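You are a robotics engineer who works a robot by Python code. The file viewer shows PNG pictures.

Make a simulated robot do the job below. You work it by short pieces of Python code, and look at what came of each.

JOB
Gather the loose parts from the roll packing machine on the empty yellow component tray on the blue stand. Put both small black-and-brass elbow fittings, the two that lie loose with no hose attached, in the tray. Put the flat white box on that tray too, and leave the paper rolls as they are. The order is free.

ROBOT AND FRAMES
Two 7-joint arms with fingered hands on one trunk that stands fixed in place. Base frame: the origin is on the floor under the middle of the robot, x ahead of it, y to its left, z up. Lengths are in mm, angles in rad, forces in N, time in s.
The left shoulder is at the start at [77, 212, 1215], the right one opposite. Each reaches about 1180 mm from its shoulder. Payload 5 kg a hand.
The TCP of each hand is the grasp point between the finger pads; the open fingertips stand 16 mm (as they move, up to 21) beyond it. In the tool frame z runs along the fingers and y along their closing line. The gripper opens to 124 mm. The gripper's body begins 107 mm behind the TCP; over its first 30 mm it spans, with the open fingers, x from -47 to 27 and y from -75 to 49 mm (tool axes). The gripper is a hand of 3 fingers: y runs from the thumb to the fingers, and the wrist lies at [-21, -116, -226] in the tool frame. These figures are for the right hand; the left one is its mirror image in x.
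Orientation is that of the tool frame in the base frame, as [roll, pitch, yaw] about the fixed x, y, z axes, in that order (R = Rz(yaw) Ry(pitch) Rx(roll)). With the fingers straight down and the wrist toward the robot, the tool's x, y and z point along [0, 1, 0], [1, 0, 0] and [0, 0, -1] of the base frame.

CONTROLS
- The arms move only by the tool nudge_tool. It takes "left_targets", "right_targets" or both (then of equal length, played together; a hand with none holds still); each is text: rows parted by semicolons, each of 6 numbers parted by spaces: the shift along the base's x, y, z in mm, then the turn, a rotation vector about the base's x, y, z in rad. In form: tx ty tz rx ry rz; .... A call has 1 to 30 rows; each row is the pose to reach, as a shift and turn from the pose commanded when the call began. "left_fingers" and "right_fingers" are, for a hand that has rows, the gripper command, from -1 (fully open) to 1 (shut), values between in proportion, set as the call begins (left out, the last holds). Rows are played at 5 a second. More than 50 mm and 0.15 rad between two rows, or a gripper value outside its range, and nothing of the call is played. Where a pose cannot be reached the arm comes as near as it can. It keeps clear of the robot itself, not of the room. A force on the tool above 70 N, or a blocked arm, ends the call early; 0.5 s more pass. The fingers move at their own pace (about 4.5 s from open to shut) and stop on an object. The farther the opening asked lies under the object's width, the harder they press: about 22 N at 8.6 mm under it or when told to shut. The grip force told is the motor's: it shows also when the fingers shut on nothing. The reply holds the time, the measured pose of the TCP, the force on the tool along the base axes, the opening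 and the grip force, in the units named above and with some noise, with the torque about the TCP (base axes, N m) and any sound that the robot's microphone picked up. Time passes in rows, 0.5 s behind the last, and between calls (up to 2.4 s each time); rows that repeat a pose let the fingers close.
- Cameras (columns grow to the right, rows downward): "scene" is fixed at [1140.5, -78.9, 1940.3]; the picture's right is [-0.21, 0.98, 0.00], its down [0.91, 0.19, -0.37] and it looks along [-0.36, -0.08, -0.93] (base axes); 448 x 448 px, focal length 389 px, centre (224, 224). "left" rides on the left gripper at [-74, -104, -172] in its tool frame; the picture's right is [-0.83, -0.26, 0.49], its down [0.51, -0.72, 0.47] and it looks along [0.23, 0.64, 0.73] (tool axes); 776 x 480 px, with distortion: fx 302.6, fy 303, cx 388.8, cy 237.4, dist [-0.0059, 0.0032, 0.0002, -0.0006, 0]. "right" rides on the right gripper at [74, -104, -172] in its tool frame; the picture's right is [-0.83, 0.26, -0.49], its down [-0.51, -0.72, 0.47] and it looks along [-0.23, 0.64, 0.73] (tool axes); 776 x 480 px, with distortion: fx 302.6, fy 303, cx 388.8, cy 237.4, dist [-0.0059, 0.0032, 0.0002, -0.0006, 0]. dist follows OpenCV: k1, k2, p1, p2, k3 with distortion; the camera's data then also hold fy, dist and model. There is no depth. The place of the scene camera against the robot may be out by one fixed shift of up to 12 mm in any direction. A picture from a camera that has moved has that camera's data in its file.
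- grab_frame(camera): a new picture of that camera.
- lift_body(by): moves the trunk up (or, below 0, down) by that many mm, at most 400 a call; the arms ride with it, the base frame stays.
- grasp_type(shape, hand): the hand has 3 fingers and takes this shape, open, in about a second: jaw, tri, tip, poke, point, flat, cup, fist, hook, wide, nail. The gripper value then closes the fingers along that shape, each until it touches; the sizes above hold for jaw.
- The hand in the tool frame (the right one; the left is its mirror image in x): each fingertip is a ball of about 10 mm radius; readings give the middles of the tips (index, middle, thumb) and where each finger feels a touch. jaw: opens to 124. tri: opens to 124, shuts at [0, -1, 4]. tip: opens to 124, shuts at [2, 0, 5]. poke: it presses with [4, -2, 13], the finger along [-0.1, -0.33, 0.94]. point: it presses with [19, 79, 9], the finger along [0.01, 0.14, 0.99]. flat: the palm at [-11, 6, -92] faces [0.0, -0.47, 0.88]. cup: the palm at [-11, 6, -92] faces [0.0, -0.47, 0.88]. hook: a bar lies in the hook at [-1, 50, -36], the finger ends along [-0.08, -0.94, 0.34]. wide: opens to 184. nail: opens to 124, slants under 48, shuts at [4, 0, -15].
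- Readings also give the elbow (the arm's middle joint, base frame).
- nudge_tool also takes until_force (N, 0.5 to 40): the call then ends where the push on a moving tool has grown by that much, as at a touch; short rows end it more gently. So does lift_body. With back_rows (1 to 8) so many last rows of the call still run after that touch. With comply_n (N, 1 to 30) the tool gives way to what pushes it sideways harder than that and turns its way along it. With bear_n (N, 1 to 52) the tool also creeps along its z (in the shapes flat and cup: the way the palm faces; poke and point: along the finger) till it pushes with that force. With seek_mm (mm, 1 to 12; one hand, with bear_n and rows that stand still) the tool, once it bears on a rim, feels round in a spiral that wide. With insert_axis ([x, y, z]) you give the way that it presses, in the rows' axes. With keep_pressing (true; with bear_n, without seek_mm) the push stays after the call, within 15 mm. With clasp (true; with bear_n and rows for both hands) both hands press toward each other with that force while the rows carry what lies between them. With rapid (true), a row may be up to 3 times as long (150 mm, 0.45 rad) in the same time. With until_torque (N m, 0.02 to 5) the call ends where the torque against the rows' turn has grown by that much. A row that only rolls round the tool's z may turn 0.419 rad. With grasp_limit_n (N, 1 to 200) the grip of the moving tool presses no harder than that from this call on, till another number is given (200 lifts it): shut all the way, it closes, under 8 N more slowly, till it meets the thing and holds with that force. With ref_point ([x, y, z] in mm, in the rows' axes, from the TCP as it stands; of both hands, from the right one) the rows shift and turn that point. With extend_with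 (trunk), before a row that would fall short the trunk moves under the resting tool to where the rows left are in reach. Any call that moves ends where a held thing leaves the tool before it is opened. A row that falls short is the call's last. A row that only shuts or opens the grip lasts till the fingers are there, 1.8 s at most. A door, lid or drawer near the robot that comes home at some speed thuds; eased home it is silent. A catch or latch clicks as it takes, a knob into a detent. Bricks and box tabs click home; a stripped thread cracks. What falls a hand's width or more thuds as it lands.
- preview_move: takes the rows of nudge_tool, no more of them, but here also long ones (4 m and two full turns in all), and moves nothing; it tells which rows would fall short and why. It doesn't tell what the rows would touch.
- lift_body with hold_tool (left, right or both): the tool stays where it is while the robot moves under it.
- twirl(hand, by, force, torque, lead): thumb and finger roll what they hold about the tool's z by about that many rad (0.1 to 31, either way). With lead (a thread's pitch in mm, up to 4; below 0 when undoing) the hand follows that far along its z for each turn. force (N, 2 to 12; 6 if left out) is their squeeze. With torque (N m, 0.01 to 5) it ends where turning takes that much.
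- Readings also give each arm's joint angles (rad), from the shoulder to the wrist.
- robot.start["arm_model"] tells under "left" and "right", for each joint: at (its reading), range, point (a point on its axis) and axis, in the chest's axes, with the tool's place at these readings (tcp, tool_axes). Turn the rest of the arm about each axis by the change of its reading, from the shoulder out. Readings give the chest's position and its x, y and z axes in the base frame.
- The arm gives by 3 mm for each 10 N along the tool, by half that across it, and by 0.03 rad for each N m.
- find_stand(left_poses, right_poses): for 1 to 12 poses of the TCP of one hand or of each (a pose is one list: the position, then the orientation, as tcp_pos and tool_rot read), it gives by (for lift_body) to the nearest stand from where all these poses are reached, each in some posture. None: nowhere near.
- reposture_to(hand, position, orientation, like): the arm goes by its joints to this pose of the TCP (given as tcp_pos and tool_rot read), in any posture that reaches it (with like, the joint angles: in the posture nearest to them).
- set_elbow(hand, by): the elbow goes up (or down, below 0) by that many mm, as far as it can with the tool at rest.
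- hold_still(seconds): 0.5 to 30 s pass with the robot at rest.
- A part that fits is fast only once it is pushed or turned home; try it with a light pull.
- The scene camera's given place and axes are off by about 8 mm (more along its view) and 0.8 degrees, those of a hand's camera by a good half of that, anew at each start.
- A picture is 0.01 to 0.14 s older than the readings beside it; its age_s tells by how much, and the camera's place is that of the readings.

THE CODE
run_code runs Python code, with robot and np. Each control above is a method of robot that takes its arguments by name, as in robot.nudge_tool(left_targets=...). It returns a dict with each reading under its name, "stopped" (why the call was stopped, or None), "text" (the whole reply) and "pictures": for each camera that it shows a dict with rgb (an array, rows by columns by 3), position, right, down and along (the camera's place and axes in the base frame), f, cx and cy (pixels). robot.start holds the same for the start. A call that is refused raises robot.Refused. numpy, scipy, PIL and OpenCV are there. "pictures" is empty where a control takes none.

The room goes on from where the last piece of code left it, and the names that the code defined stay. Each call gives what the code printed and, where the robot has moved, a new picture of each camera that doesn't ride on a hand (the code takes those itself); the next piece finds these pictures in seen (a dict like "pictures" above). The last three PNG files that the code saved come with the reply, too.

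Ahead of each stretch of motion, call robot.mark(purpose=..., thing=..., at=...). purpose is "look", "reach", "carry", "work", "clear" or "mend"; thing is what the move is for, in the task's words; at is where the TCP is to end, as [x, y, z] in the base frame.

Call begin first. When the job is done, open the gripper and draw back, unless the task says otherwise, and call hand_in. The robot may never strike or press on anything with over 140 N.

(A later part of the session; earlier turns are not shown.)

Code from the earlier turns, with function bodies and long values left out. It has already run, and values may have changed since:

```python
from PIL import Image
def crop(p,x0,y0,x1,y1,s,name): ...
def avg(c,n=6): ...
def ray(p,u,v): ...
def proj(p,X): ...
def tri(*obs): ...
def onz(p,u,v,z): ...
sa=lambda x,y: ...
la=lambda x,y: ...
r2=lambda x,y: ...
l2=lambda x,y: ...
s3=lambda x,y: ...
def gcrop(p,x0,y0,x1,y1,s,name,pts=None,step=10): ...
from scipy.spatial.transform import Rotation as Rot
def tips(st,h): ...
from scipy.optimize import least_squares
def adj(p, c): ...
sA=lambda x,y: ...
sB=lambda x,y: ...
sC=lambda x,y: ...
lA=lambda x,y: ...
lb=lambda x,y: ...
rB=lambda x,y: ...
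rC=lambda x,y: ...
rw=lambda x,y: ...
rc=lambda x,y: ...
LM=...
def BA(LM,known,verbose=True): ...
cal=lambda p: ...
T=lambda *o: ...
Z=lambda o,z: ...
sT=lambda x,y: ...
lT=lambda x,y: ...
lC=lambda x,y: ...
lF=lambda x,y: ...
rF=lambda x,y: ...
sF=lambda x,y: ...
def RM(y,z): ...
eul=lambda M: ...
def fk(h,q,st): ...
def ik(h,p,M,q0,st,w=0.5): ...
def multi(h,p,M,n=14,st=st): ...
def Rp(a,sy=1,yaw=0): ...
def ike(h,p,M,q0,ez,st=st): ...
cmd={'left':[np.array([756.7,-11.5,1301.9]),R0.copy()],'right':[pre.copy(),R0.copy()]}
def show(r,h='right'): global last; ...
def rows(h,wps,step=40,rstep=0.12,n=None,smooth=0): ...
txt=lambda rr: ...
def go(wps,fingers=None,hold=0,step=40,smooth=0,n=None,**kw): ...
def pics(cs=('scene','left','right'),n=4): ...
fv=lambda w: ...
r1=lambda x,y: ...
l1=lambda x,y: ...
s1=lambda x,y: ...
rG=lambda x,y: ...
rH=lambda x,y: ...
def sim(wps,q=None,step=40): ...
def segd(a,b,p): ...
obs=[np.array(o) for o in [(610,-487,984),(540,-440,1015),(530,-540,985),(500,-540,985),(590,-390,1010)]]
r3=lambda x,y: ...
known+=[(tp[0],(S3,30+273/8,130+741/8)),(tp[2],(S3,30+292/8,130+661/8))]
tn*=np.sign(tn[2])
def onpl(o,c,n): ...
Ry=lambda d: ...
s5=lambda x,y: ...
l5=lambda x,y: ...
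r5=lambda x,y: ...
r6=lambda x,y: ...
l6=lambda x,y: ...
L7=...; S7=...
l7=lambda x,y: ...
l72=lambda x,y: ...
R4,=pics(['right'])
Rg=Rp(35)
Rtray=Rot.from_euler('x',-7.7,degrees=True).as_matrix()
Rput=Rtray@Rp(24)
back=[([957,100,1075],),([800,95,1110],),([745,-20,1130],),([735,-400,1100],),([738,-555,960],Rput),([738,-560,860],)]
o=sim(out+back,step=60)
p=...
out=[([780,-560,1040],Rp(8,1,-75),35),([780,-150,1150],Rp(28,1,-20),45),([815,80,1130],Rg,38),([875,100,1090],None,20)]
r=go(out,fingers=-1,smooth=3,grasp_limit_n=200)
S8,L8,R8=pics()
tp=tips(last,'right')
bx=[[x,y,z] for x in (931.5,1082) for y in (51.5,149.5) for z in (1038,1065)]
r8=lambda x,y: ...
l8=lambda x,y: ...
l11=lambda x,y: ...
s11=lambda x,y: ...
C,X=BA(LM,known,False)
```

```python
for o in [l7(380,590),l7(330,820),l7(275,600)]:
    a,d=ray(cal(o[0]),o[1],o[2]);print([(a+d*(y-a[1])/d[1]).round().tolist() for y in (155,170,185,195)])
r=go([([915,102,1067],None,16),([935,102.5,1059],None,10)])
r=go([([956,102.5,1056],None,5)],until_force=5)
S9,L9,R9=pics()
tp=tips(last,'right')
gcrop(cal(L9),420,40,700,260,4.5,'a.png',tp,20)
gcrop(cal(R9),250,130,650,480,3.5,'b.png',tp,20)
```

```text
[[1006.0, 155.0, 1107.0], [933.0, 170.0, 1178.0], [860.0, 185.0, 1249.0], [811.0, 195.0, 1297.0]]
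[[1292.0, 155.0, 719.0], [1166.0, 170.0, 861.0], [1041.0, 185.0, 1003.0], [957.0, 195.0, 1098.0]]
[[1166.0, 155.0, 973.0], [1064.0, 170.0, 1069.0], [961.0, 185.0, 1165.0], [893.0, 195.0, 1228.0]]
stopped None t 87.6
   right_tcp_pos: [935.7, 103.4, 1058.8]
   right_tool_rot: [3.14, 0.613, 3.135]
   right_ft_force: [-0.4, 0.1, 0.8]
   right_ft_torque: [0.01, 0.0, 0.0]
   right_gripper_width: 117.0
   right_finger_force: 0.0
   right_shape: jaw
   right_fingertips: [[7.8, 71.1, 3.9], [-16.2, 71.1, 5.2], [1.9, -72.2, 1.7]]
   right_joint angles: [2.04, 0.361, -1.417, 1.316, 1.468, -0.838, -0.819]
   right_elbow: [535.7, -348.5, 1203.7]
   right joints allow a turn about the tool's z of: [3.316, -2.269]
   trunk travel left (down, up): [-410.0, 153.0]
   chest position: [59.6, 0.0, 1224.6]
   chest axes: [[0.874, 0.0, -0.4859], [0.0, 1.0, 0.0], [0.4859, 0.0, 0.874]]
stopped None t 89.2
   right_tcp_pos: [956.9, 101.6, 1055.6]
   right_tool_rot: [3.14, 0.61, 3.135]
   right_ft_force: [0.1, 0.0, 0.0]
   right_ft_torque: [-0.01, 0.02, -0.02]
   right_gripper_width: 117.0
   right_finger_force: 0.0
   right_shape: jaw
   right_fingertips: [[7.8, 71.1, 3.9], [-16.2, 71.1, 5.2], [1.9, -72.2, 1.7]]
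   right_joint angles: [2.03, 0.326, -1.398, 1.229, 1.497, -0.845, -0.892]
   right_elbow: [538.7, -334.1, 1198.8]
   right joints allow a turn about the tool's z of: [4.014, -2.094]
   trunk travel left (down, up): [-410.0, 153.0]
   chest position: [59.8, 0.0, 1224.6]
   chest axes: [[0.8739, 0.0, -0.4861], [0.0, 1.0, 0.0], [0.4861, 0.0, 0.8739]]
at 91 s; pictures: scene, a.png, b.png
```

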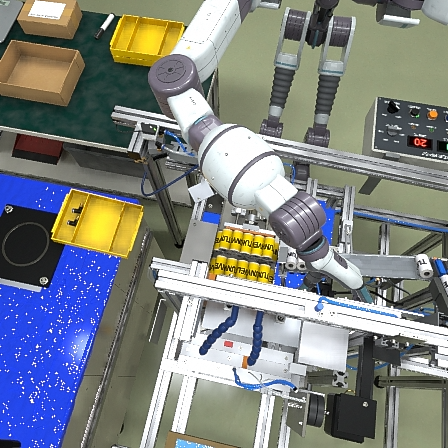

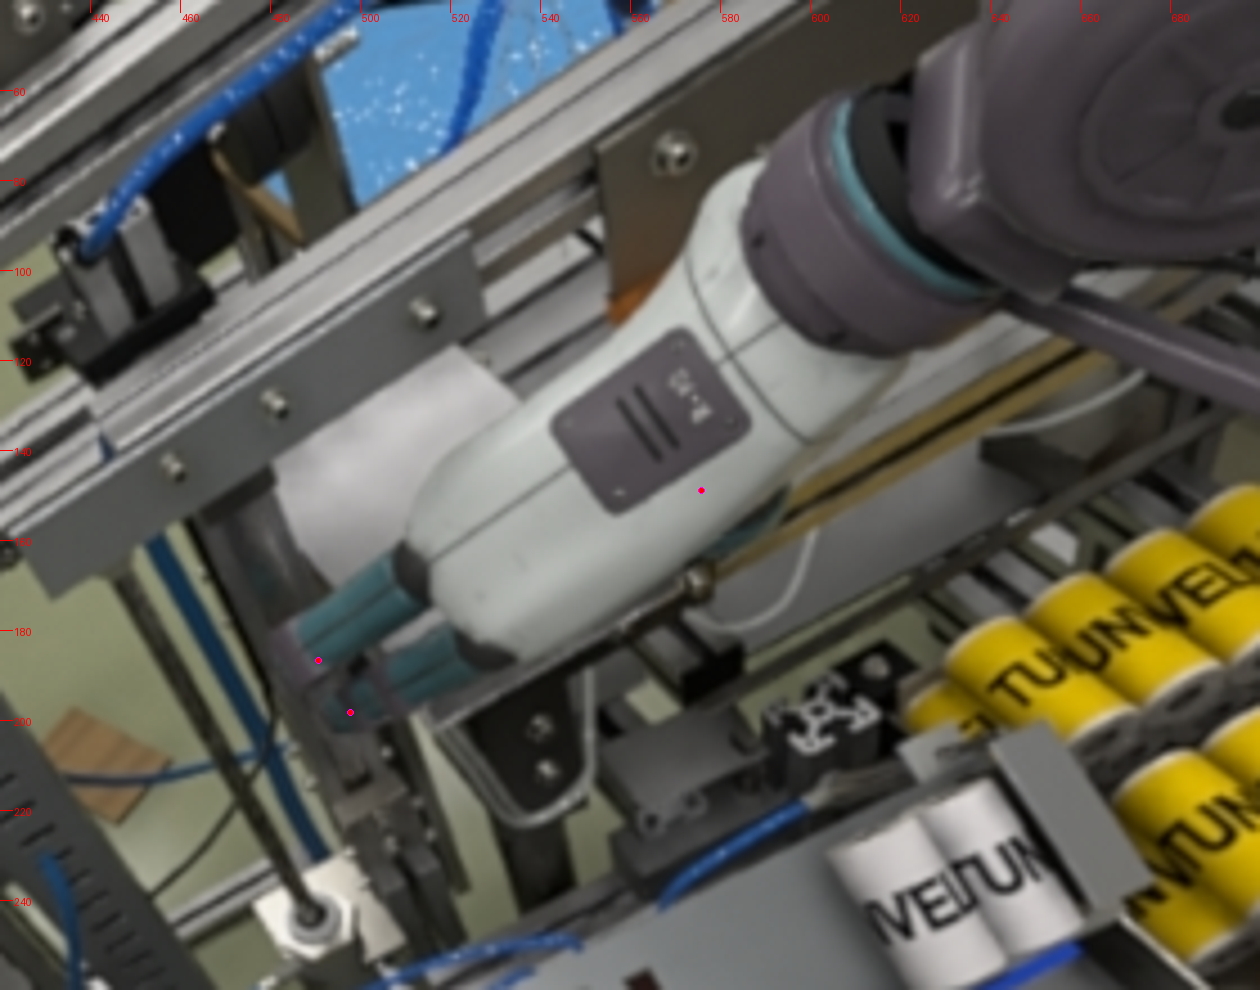

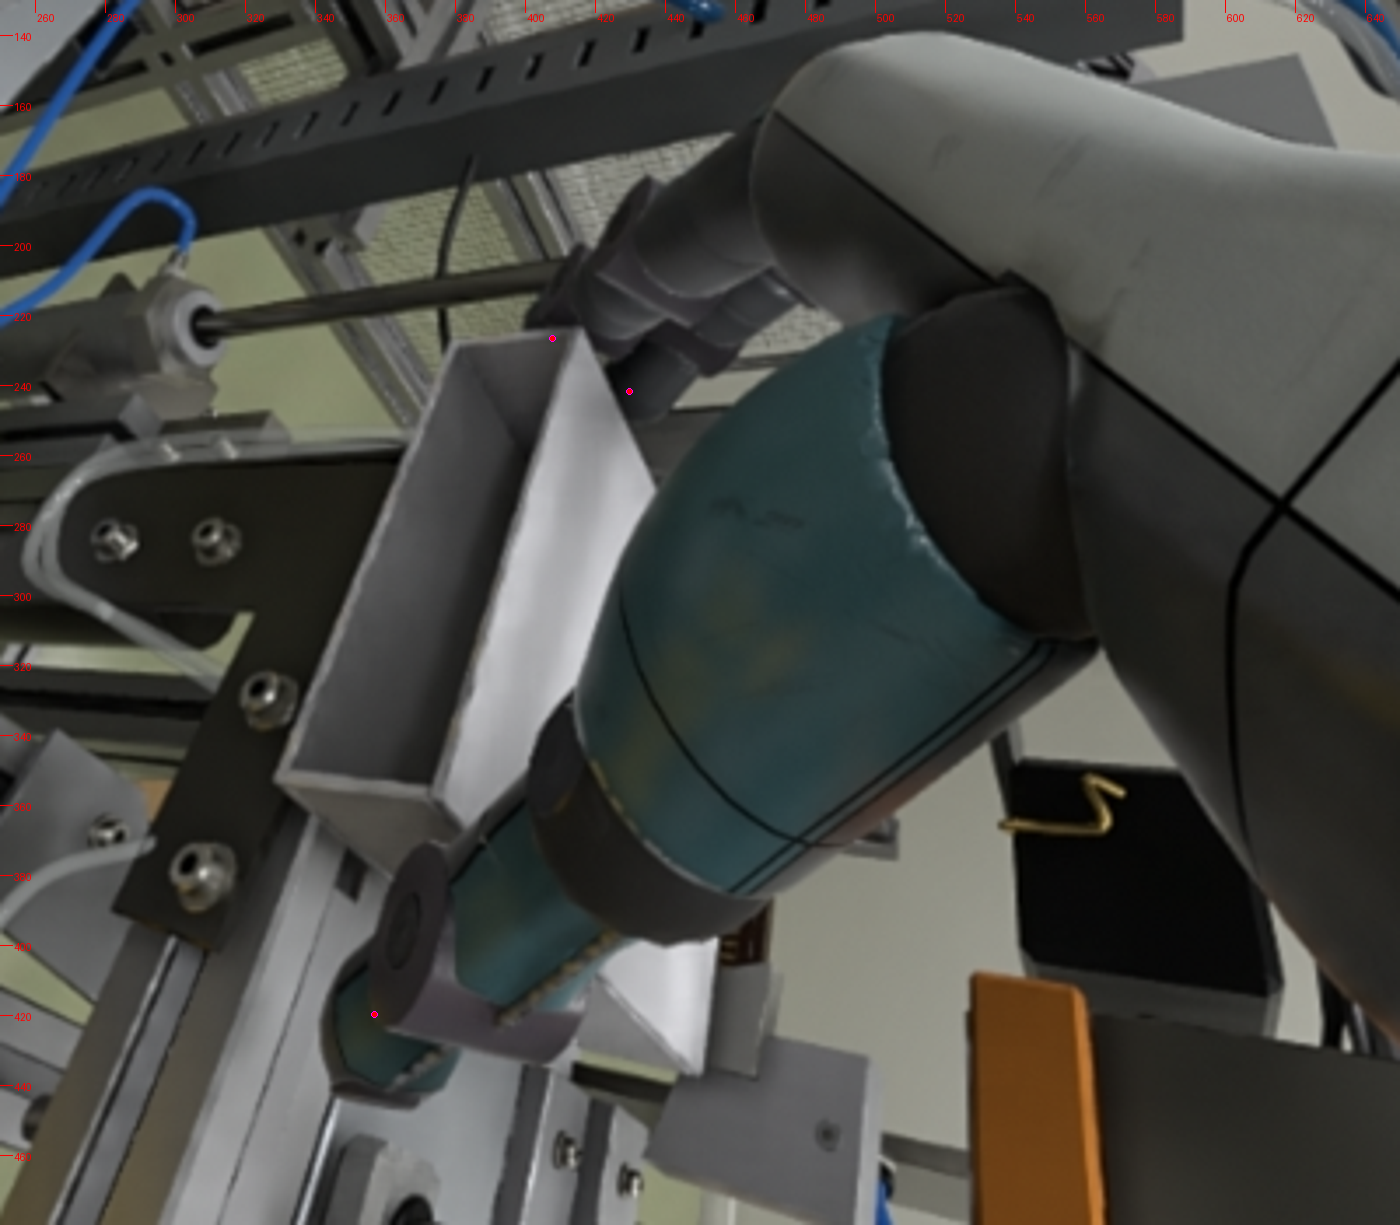

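```python
r=go([([957,102.8,1056],None)],fingers=1,hold=7,grasp_limit_n=16)
if 85<r['right_gripper_width']<105 and r['right_finger_force']>8:
    robot.mark(purpose='carry',thing='flat white box',at=[738,-560,862])
    r=go([([954,102.8,1066],None,3)],until_force=7)
S10,L10,R10=pics()
tp=tips(last,'right')
gcrop(cal(L10),420,40,700,260,4.5,'a.png',tp,20)
gcrop(cal(R10),250,130,650,480,3.5,'b.png',tp,20)
```

```text
stopped None t 95.1
   right_tcp_pos: [957.8, 102.2, 1055.6]
   right_tool_rot: [3.14, 0.612, 3.136]
   right_ft_force: [0.2, 0.1, 0.0]
   right_mean force: [0.27, 0.18, -0.08]
   right_ft_torque: [-0.01, -0.01, 0.02]
   right_gripper_width: 94.2
   right_finger_force: 15.8
   right_shape: jaw
   right_fingertips: [[9.4, 58.3, 4.5], [-16.6, 58.9, 5.3], [0.3, -56.6, 4.0]]
   right_touch: [[9.3, 51.2, 5.0], [-16.0, 51.4, 4.2], [-0.3, -49.8, 3.0]]
   right_joint angles: [2.03, 0.325, -1.398, 1.227, 1.497, -0.843, -0.892]
   right_elbow: [539.4, -330.7, 1199.3]
   right joints allow a turn about the tool's z of: [4.014, -2.094]
   trunk travel left (down, up): [-410.0, 153.0]
   chest position: [59.8, 0.0, 1224.6]
   chest axes: [[0.8739, 0.0, -0.4861], [0.0, 1.0, 0.0], [0.4861, 0.0, 0.8739]]
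stopped None t 96.3
   right_tcp_pos: [953.0, 102.2, 1066.7]
   right_tool_rot: [3.139, 0.611, 3.134]
   right_ft_force: [-0.5, -0.4, -1.2]
   right_ft_torque: [-0.01, 0.08, -0.02]
   right_gripper_width: 94.2
   right_finger_force: 15.9
   right_shape: jaw
   right_fingertips: [[9.4, 58.3, 4.5], [-16.6, 58.9, 5.3], [0.3, -56.6, 4.0]]
   right_touch: [[9.0, 50.3, 5.1], [-16.2, 50.6, 5.1], [0.3, -49.1, 3.0]]
   right_joint angles: [2.044, 0.328, -1.405, 1.234, 1.508, -0.848, -0.883]
   right_elbow: [544.4, -331.8, 1204.6]
   right joints allow a turn about the tool's z of: [3.491, -2.094]
   trunk travel left (down, up): [-410.0, 153.0]
   chest position: [58.5, 0.1, 1224.9]
   chest axes: [[0.8747, 0.0, -0.4846], [0.0, 1.0, 0.0], [0.4846, 0.0, 0.8747]]
at 96 s; pictures: scene, a.png, b.png
```

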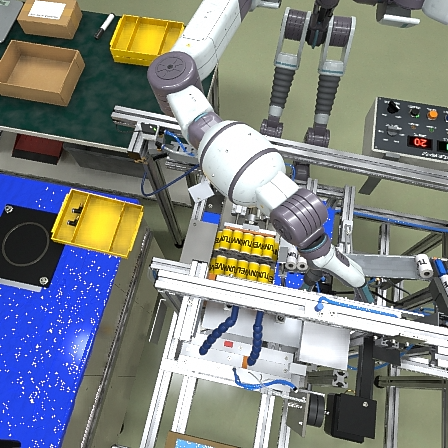

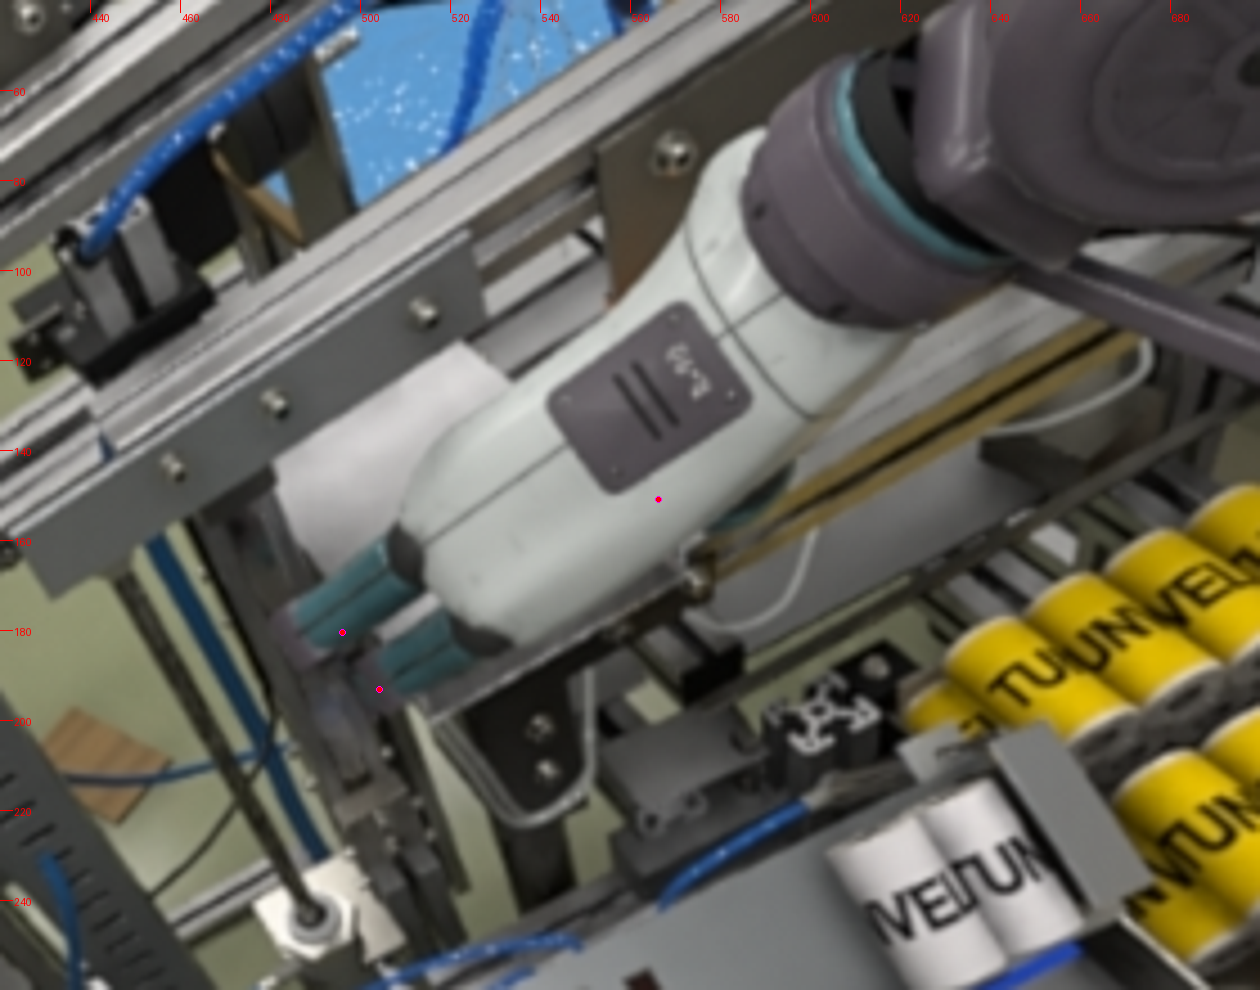

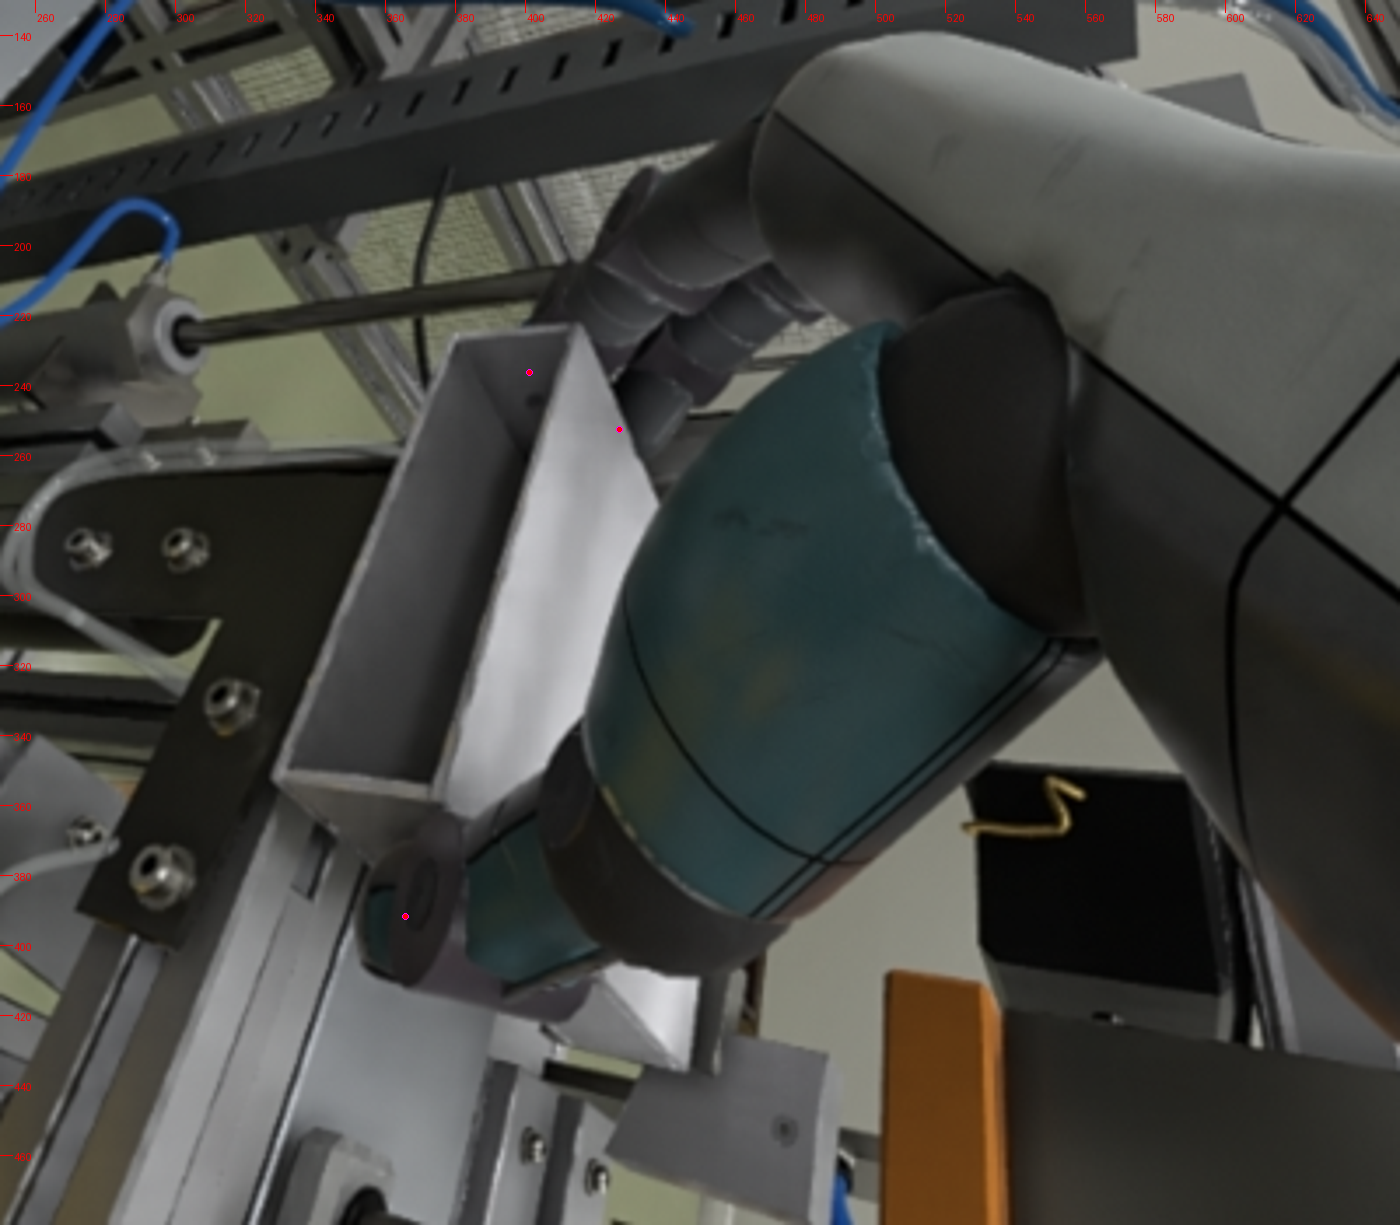

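```python
r=robot.grab_frame(camera='right');print(r.get('time_s'))
R11,=pics(['right'])
ims=[np.array(Image.fromarray(p['rgb']).crop((400,395,480,455)).resize((640,480),Image.BICUBIC)) for p in (R9,R10,R11)]
ims2=[np.array(Image.fromarray(p['rgb']).crop((360,205,440,265)).resize((640,480),Image.BICUBIC)) for p in (R9,R10,R11)]
Image.fromarray(np.vstack([np.hstack(ims),np.hstack(ims2)])).save('a.png')
```

```text
None
at 96 s; pictures: a.png
```

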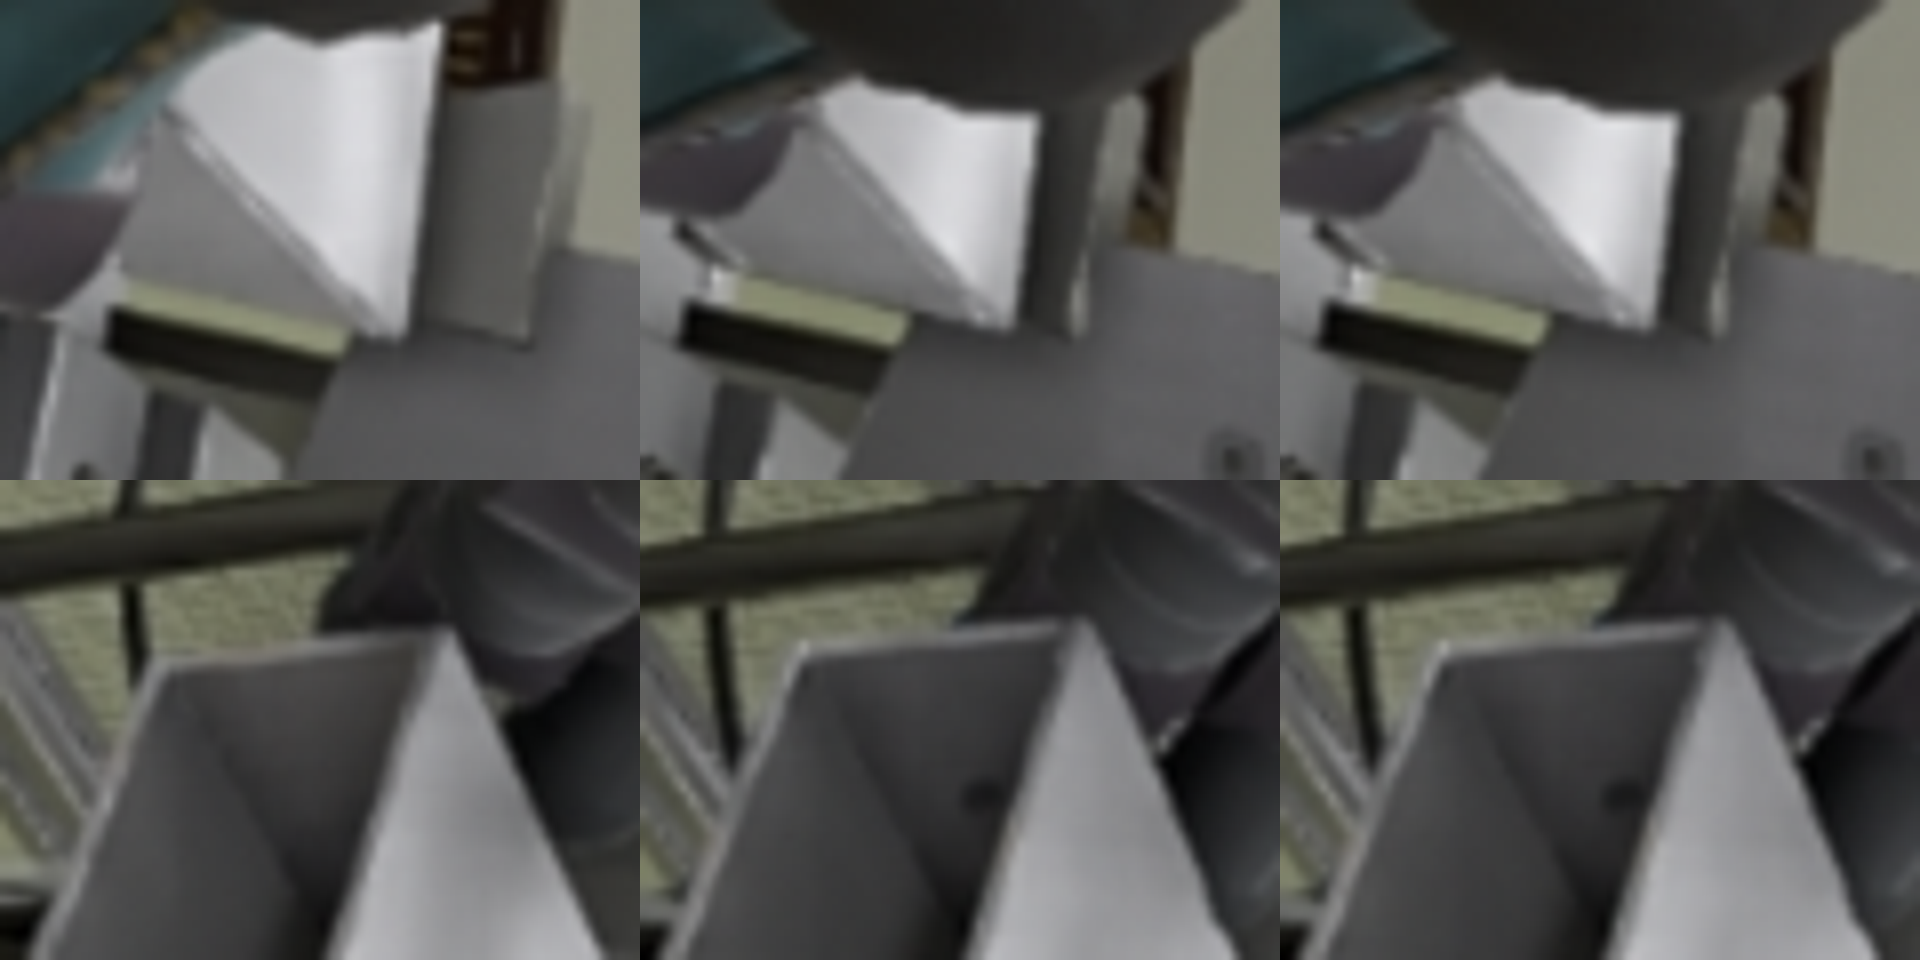

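```python
robot.mark(purpose='carry',thing='flat white box',at=[738,-560,862])
Rput=Rtray@Rp(27)
back=[([935,101.5,1078],None,9),([880,101,1085],None,18),([795,98,1095],None,24),([755,40,1105],None,28),([742,-400,1085],Rg,40),([738,-545,985],Rput,30),([738,-553,910],None,18)]
print(len(rows('right',back)[0]))
r=go(back,smooth=2,n=30,grasp_limit_n=20)
S12,R12=pics(['scene','right'])
tp=tips(last,'right')
trp=[X[k] for k in ['trFL','trNL','trNR','trFR','dFL','dNL','dFR','dNR']]
gcrop(cal(S12),30,140,170,280,9,'a.png',tp+trp,20)
gcrop(cal(R12),150,80,650,480,3,'b.png',tp+trp,20)
```

```text
33
stopped None t 102.8
   right_tcp_pos: [738.1, -553.5, 910.6]
   right_tool_rot: [-2.997, 0.47, -3.076]
   right_ft_force: [0.2, 0.0, -1.0]
   right_ft_torque: [0.04, 0.03, 0.03]
   right_gripper_width: 94.3
   right_finger_force: 20.0
   right_shape: jaw
   right_fingertips: [[9.4, 58.3, 4.5], [-16.6, 58.9, 5.3], [0.3, -56.6, 4.0]]
   right_touch: [[10.0, 50.2, 4.6], [-16.0, 50.9, 5.0], [-0.3, -49.2, 2.6]]
   right_joint angles: [1.81, 1.344, -1.412, 1.494, 2.066, -1.028, -1.792]
   right_elbow: [215.7, -668.1, 1185.7]
   right joints allow a turn about the tool's z of: [0.873, -1.92]
   trunk travel left (down, up): [-410.0, 153.0]
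   chest position: [59.6, -0.1, 1225.4]
   chest axes: [[0.8741, 0.0, -0.4857], [0.0, 1.0, 0.0], [0.4857, 0.0, 0.8741]]
at 103 s; pictures: scene, a.png, b.png
```

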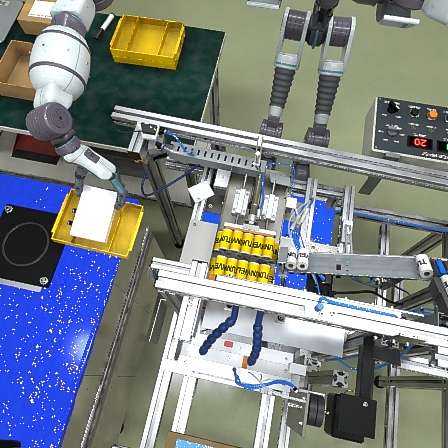

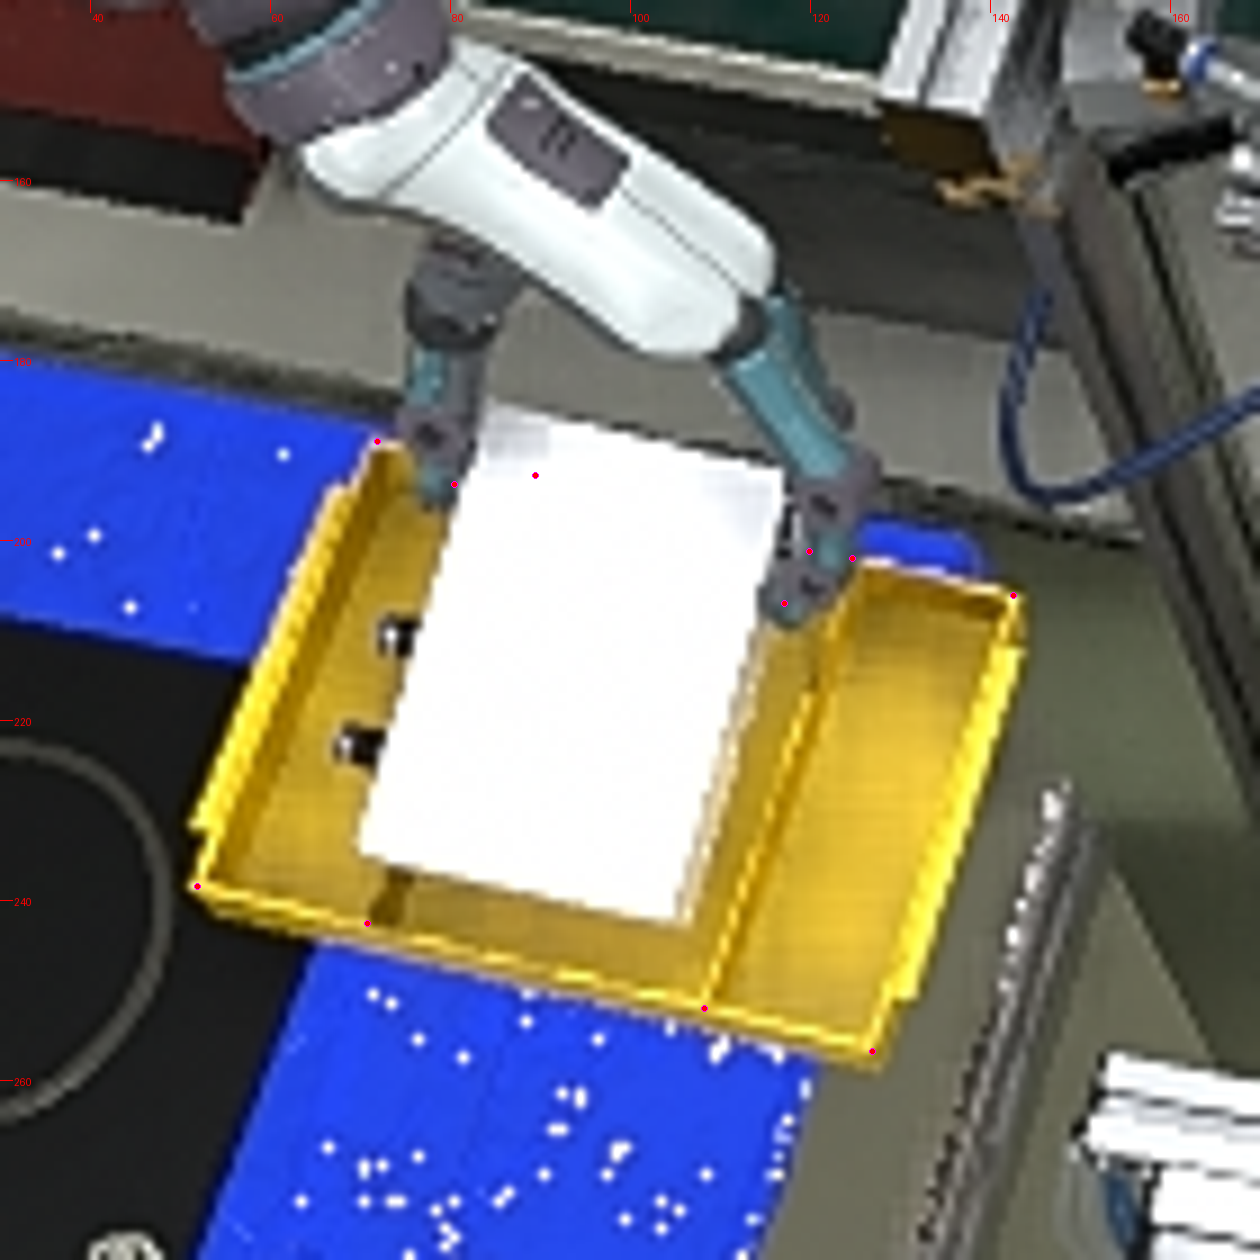

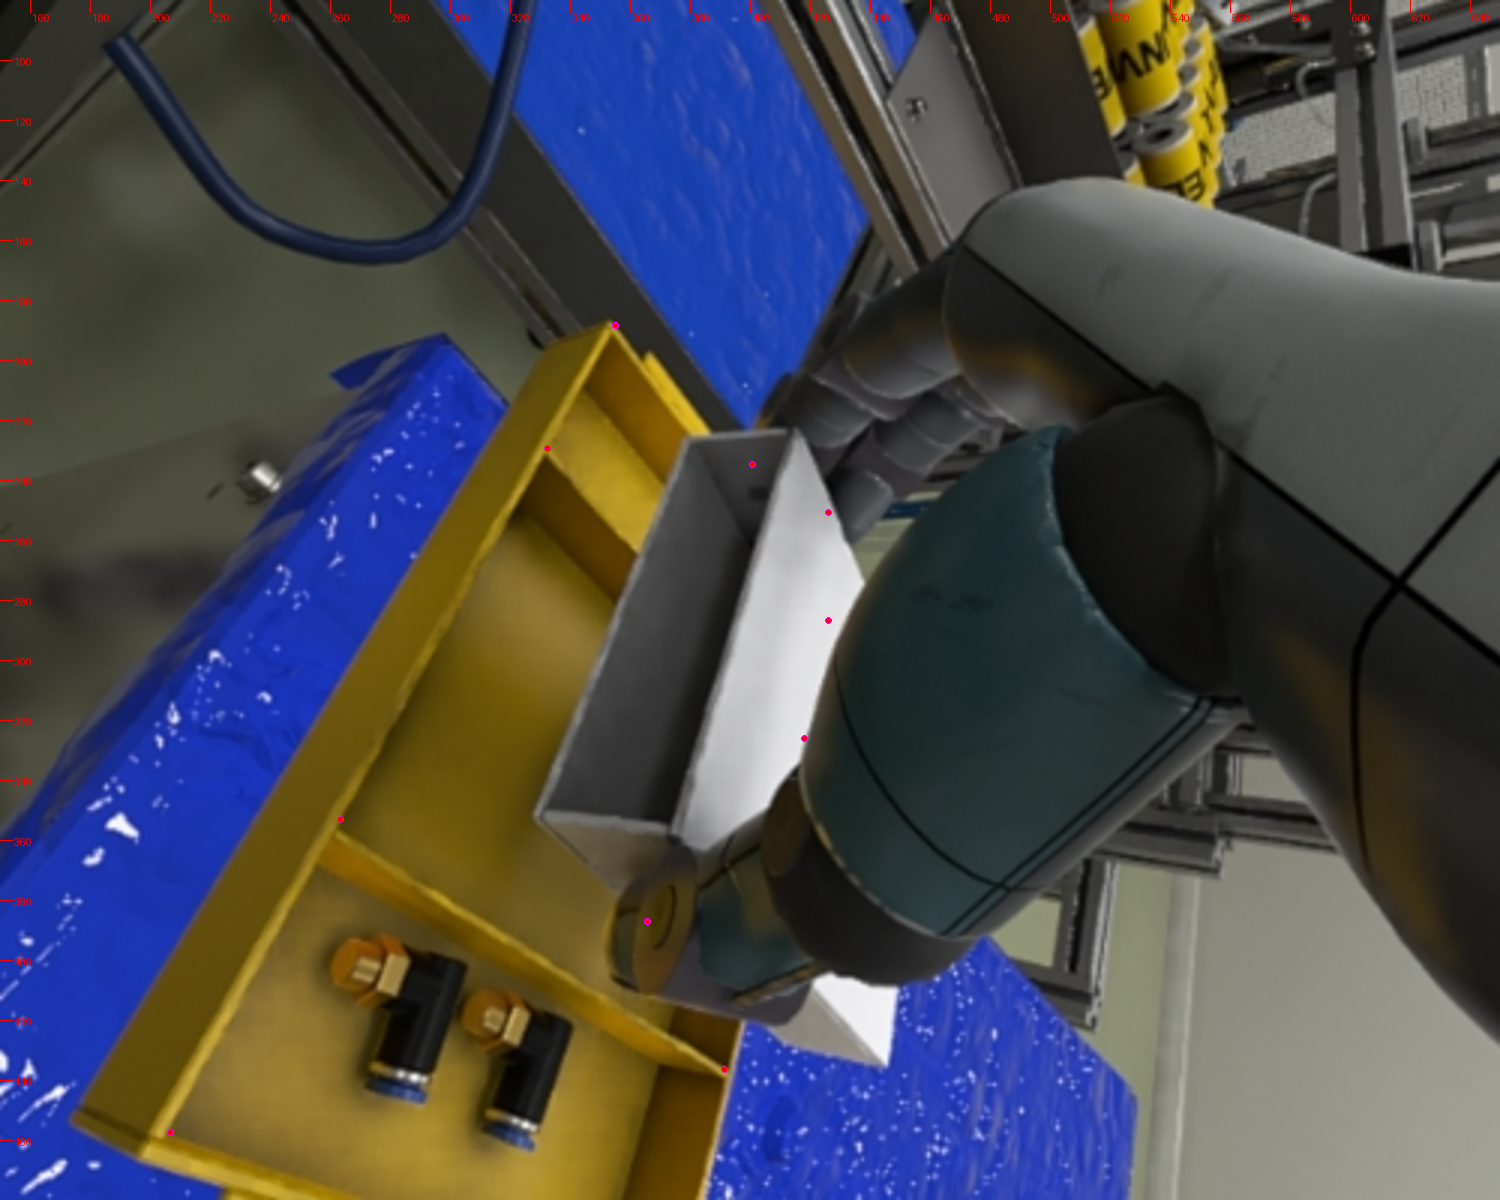

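```python
r12=lambda x,y:(R12,150+x/3,80+y/3);s12=lambda x,y:(S12,30+x/9,140+y/9)
Lb,Wb,Hb=150,98.5,28.5
cn=lambda a,b,c:np.array([a*Lb/2,b*Wb/2,c*Hb/2])
ob=[((-1,1,1),r12(795,428)),((-1,1,-1),r12(687,435)),((-1,-1,-1),r12(536,818)),((-1,-1,1),r12(680,835)),((1,-1,1),r12(887,1066)),
((-1,-1,1),s12(488,399)),((-1,1,1),s12(785,469)),((1,-1,1),s12(358,850)),((1,1,1),s12(677,920))]
def fitbox(ob):
    cs=[cal(o[0]) for _,o in ob]
    f=lambda x:np.concatenate([proj(c,x[:3]+Rot.from_rotvec(x[3:6]).apply(cn(*k)))-o[1:] for (k,o),c in zip(ob,cs)])
    s=least_squares(f,[790,-555,900,0,0,0]);print(f(s.x).round(1));return s.x[:3],Rot.from_rotvec(s.x[3:6]).as_matrix()
bc,bM=fitbox(ob)
TT={'trNL':T(LM['trNL'][0],LM['trNL'][1],r12(613,324)),'dNL':T(*LM['dNL'],r12(545,450)),'dNR':T(*LM['dNR'],r12(333,828)),'trNR':T(*LM['trNR'],r12(152,1145)),'dFR':T(*LM['dFR'],r12(727,1075))}
for k in TT: print(k,TT[k],X[k].round(1))
TX={k:(TT[k][0] if k in TT else X[k]) for k in ['trFL','trNL','trNR','trFR','dFL','dNL','dFR','dNR']}
A=np.array(list(TX.values()));tc=A.mean(0);tn=np.linalg.svd(A-tc)[2][2];tn*=np.sign(tn[2])
tyv=TX['trFL']+TX['trNL']-TX['trFR']-TX['trNR'];tM=RM(tyv,tn)
print(tc,Rot.from_matrix(tM).as_euler('xyz',degrees=True));print({k:((TX[k]-tc)@tM).round(1).tolist() for k in TX})
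print('box in tray',((bc-tc)@tM).round(1),Rot.from_matrix(tM.T@bM).as_euler('xyz',degrees=True))
for k in [(a,b,c) for a in(-1,1) for b in(-1,1) for c in(-1,1)]: print(k,((bc+bM@cn(*k)-tc)@tM).round(1))
print('tips',[((t-tc)@tM).round(1).tolist() for t in tp])
```

```text
[-0.4 -0.6  0.1  0.2  1.2  0.1 -0.8  0.1 -0.3 -0.3 -0.3  0.   0.1 -0.1
 -0.4 -0.2 -1.5 -0.3]
trNL (array([ 708.5, -447.2,  830.5]), [0.2, 0.5, 0.4]) [ 708.8 -447.3  831.1]
dNL (array([ 708.8, -504.1,  837. ]), [0.4, 0.3, 0.3]) [ 708.8 -504.   837.7]
dNR (array([ 707.4, -616.3,  851.5]), [0.2, 0.5, 0.8, 0.6]) [ 707.  -615.   853.4]
trNR (array([ 707.3, -671.6,  857.4]), [0.5, 1.2, 1.1]) [ 707.6 -670.1  859.5]
dFR (array([ 872.8, -617.3,  849.9]), [0.8, 1.2, 0.7, 1.4]) [ 872.5 -617.5  849.4]
[ 791.13613125 -560.27359332  843.14301771] [-7.47713815  0.64412026 -0.45207213]
{'trFL': [83.8, 113.6, -1.5], 'trNL': [-83.4, 113.2, 1.2], 'trNR': [-83.1, -112.8, -1.4], 'trFR': [83.5, -112.8, 1.1], 'dFL': [83.3, 56.8, 0.2], 'dNL': [-82.7, 56.0, 0.2], 'dFR': [82.0, -56.9, 0.3], 'dNR': [-83.4, -57.2, -0.0]}
box in tray [-5.3 -1.9 56.1] [-0.39223769 10.25373159  1.05432846]
(-1, -1, -1) [-80.7 -52.6  55.8]
(-1, -1, 1) [-75.6 -52.3  83.8]
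(-1, 1, -1) [-82.6  45.9  55.1]
(-1, 1, 1) [-77.6  46.2  83.1]
(1, -1, -1) [ 66.9 -49.9  29.1]
(1, -1, 1) [ 71.9 -49.6  57.1]
(1, 1, -1) [64.9 48.6 28.4]
(1, 1, 1) [70.  48.9 56.4]
tips [[-60.4, 55.9, 58.8], [-37.1, 56.6, 70.3], [-51.9, -59.0, 63.3]]
at 103 s; pictures: none, as the robot has not moved
```

```python
pm=np.array(last['right_tcp_pos']);Mm=Rot.from_euler('xyz',last['right_tool_rot']).as_matrix()
bM2=tM@Rot.from_euler('y',12.8,degrees=True).as_matrix()
bc2=tc+tM@np.array([71.3,-0.3,-26])-bM2@cn(1,0,-1)
dR=bM2@bM.T;pT=bc2+dR@(pm-bc);MT=dR@cmd['right'][1]
print(pT.round(1),[((bc2+dR@(t-bc)-tc)@tM).round(1).tolist() for t in tp])
robot.mark(purpose='carry',thing='flat white box',at=pT.round().tolist())
r=go([(pT+tn*32,MT,6),(pT+tn*8,None,5),(pT-tn*1.5,None,2.4)],until_force=2.5)
S13,R13=pics(['scene','right'])
gcrop(cal(S13),30,140,170,280,8,'a.png',None,20)
gcrop(cal(R13),150,80,650,480,3,'b.png',None,20)
```

```text
[ 744.7 -557.6  861.2] [[-52.4, 58.5, 10.0], [-28.6, 58.7, 20.4], [-46.0, -56.6, 13.5]]
stopped None t 105.8
   right_tcp_pos: [745.5, -558.2, 860.0]
   right_tool_rot: [-3.003, 0.431, -3.108]
   right_ft_force: [-0.5, 0.7, 0.4]
   right_ft_torque: [0.06, -0.03, 0.03]
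   right_gripper_width: 94.3
   right_finger_force: 20.1
   right_shape: jaw
   right_fingertips: [[9.4, 58.3, 4.5], [-16.6, 58.9, 5.3], [0.3, -56.6, 4.0]]
   right_touch: [[9.3, 50.5, 4.7], [-15.9, 51.0, 4.6], [0.0, -49.2, 3.0]]
   right_joint angles: [1.744, 1.3, -1.412, 1.428, 2.072, -1.0, -1.808]
   right_elbow: [231.0, -663.0, 1164.7]
   right joints allow a turn about the tool's z of: [0.873, -1.92]
   trunk travel left (down, up): [-410.0, 153.0]
   chest position: [59.9, -0.1, 1225.4]
   chest axes: [[0.874, 0.0, -0.4859], [0.0, 1.0, 0.0], [0.4859, 0.0, 0.874]]
at 106 s; pictures: scene, a.png, b.png
```

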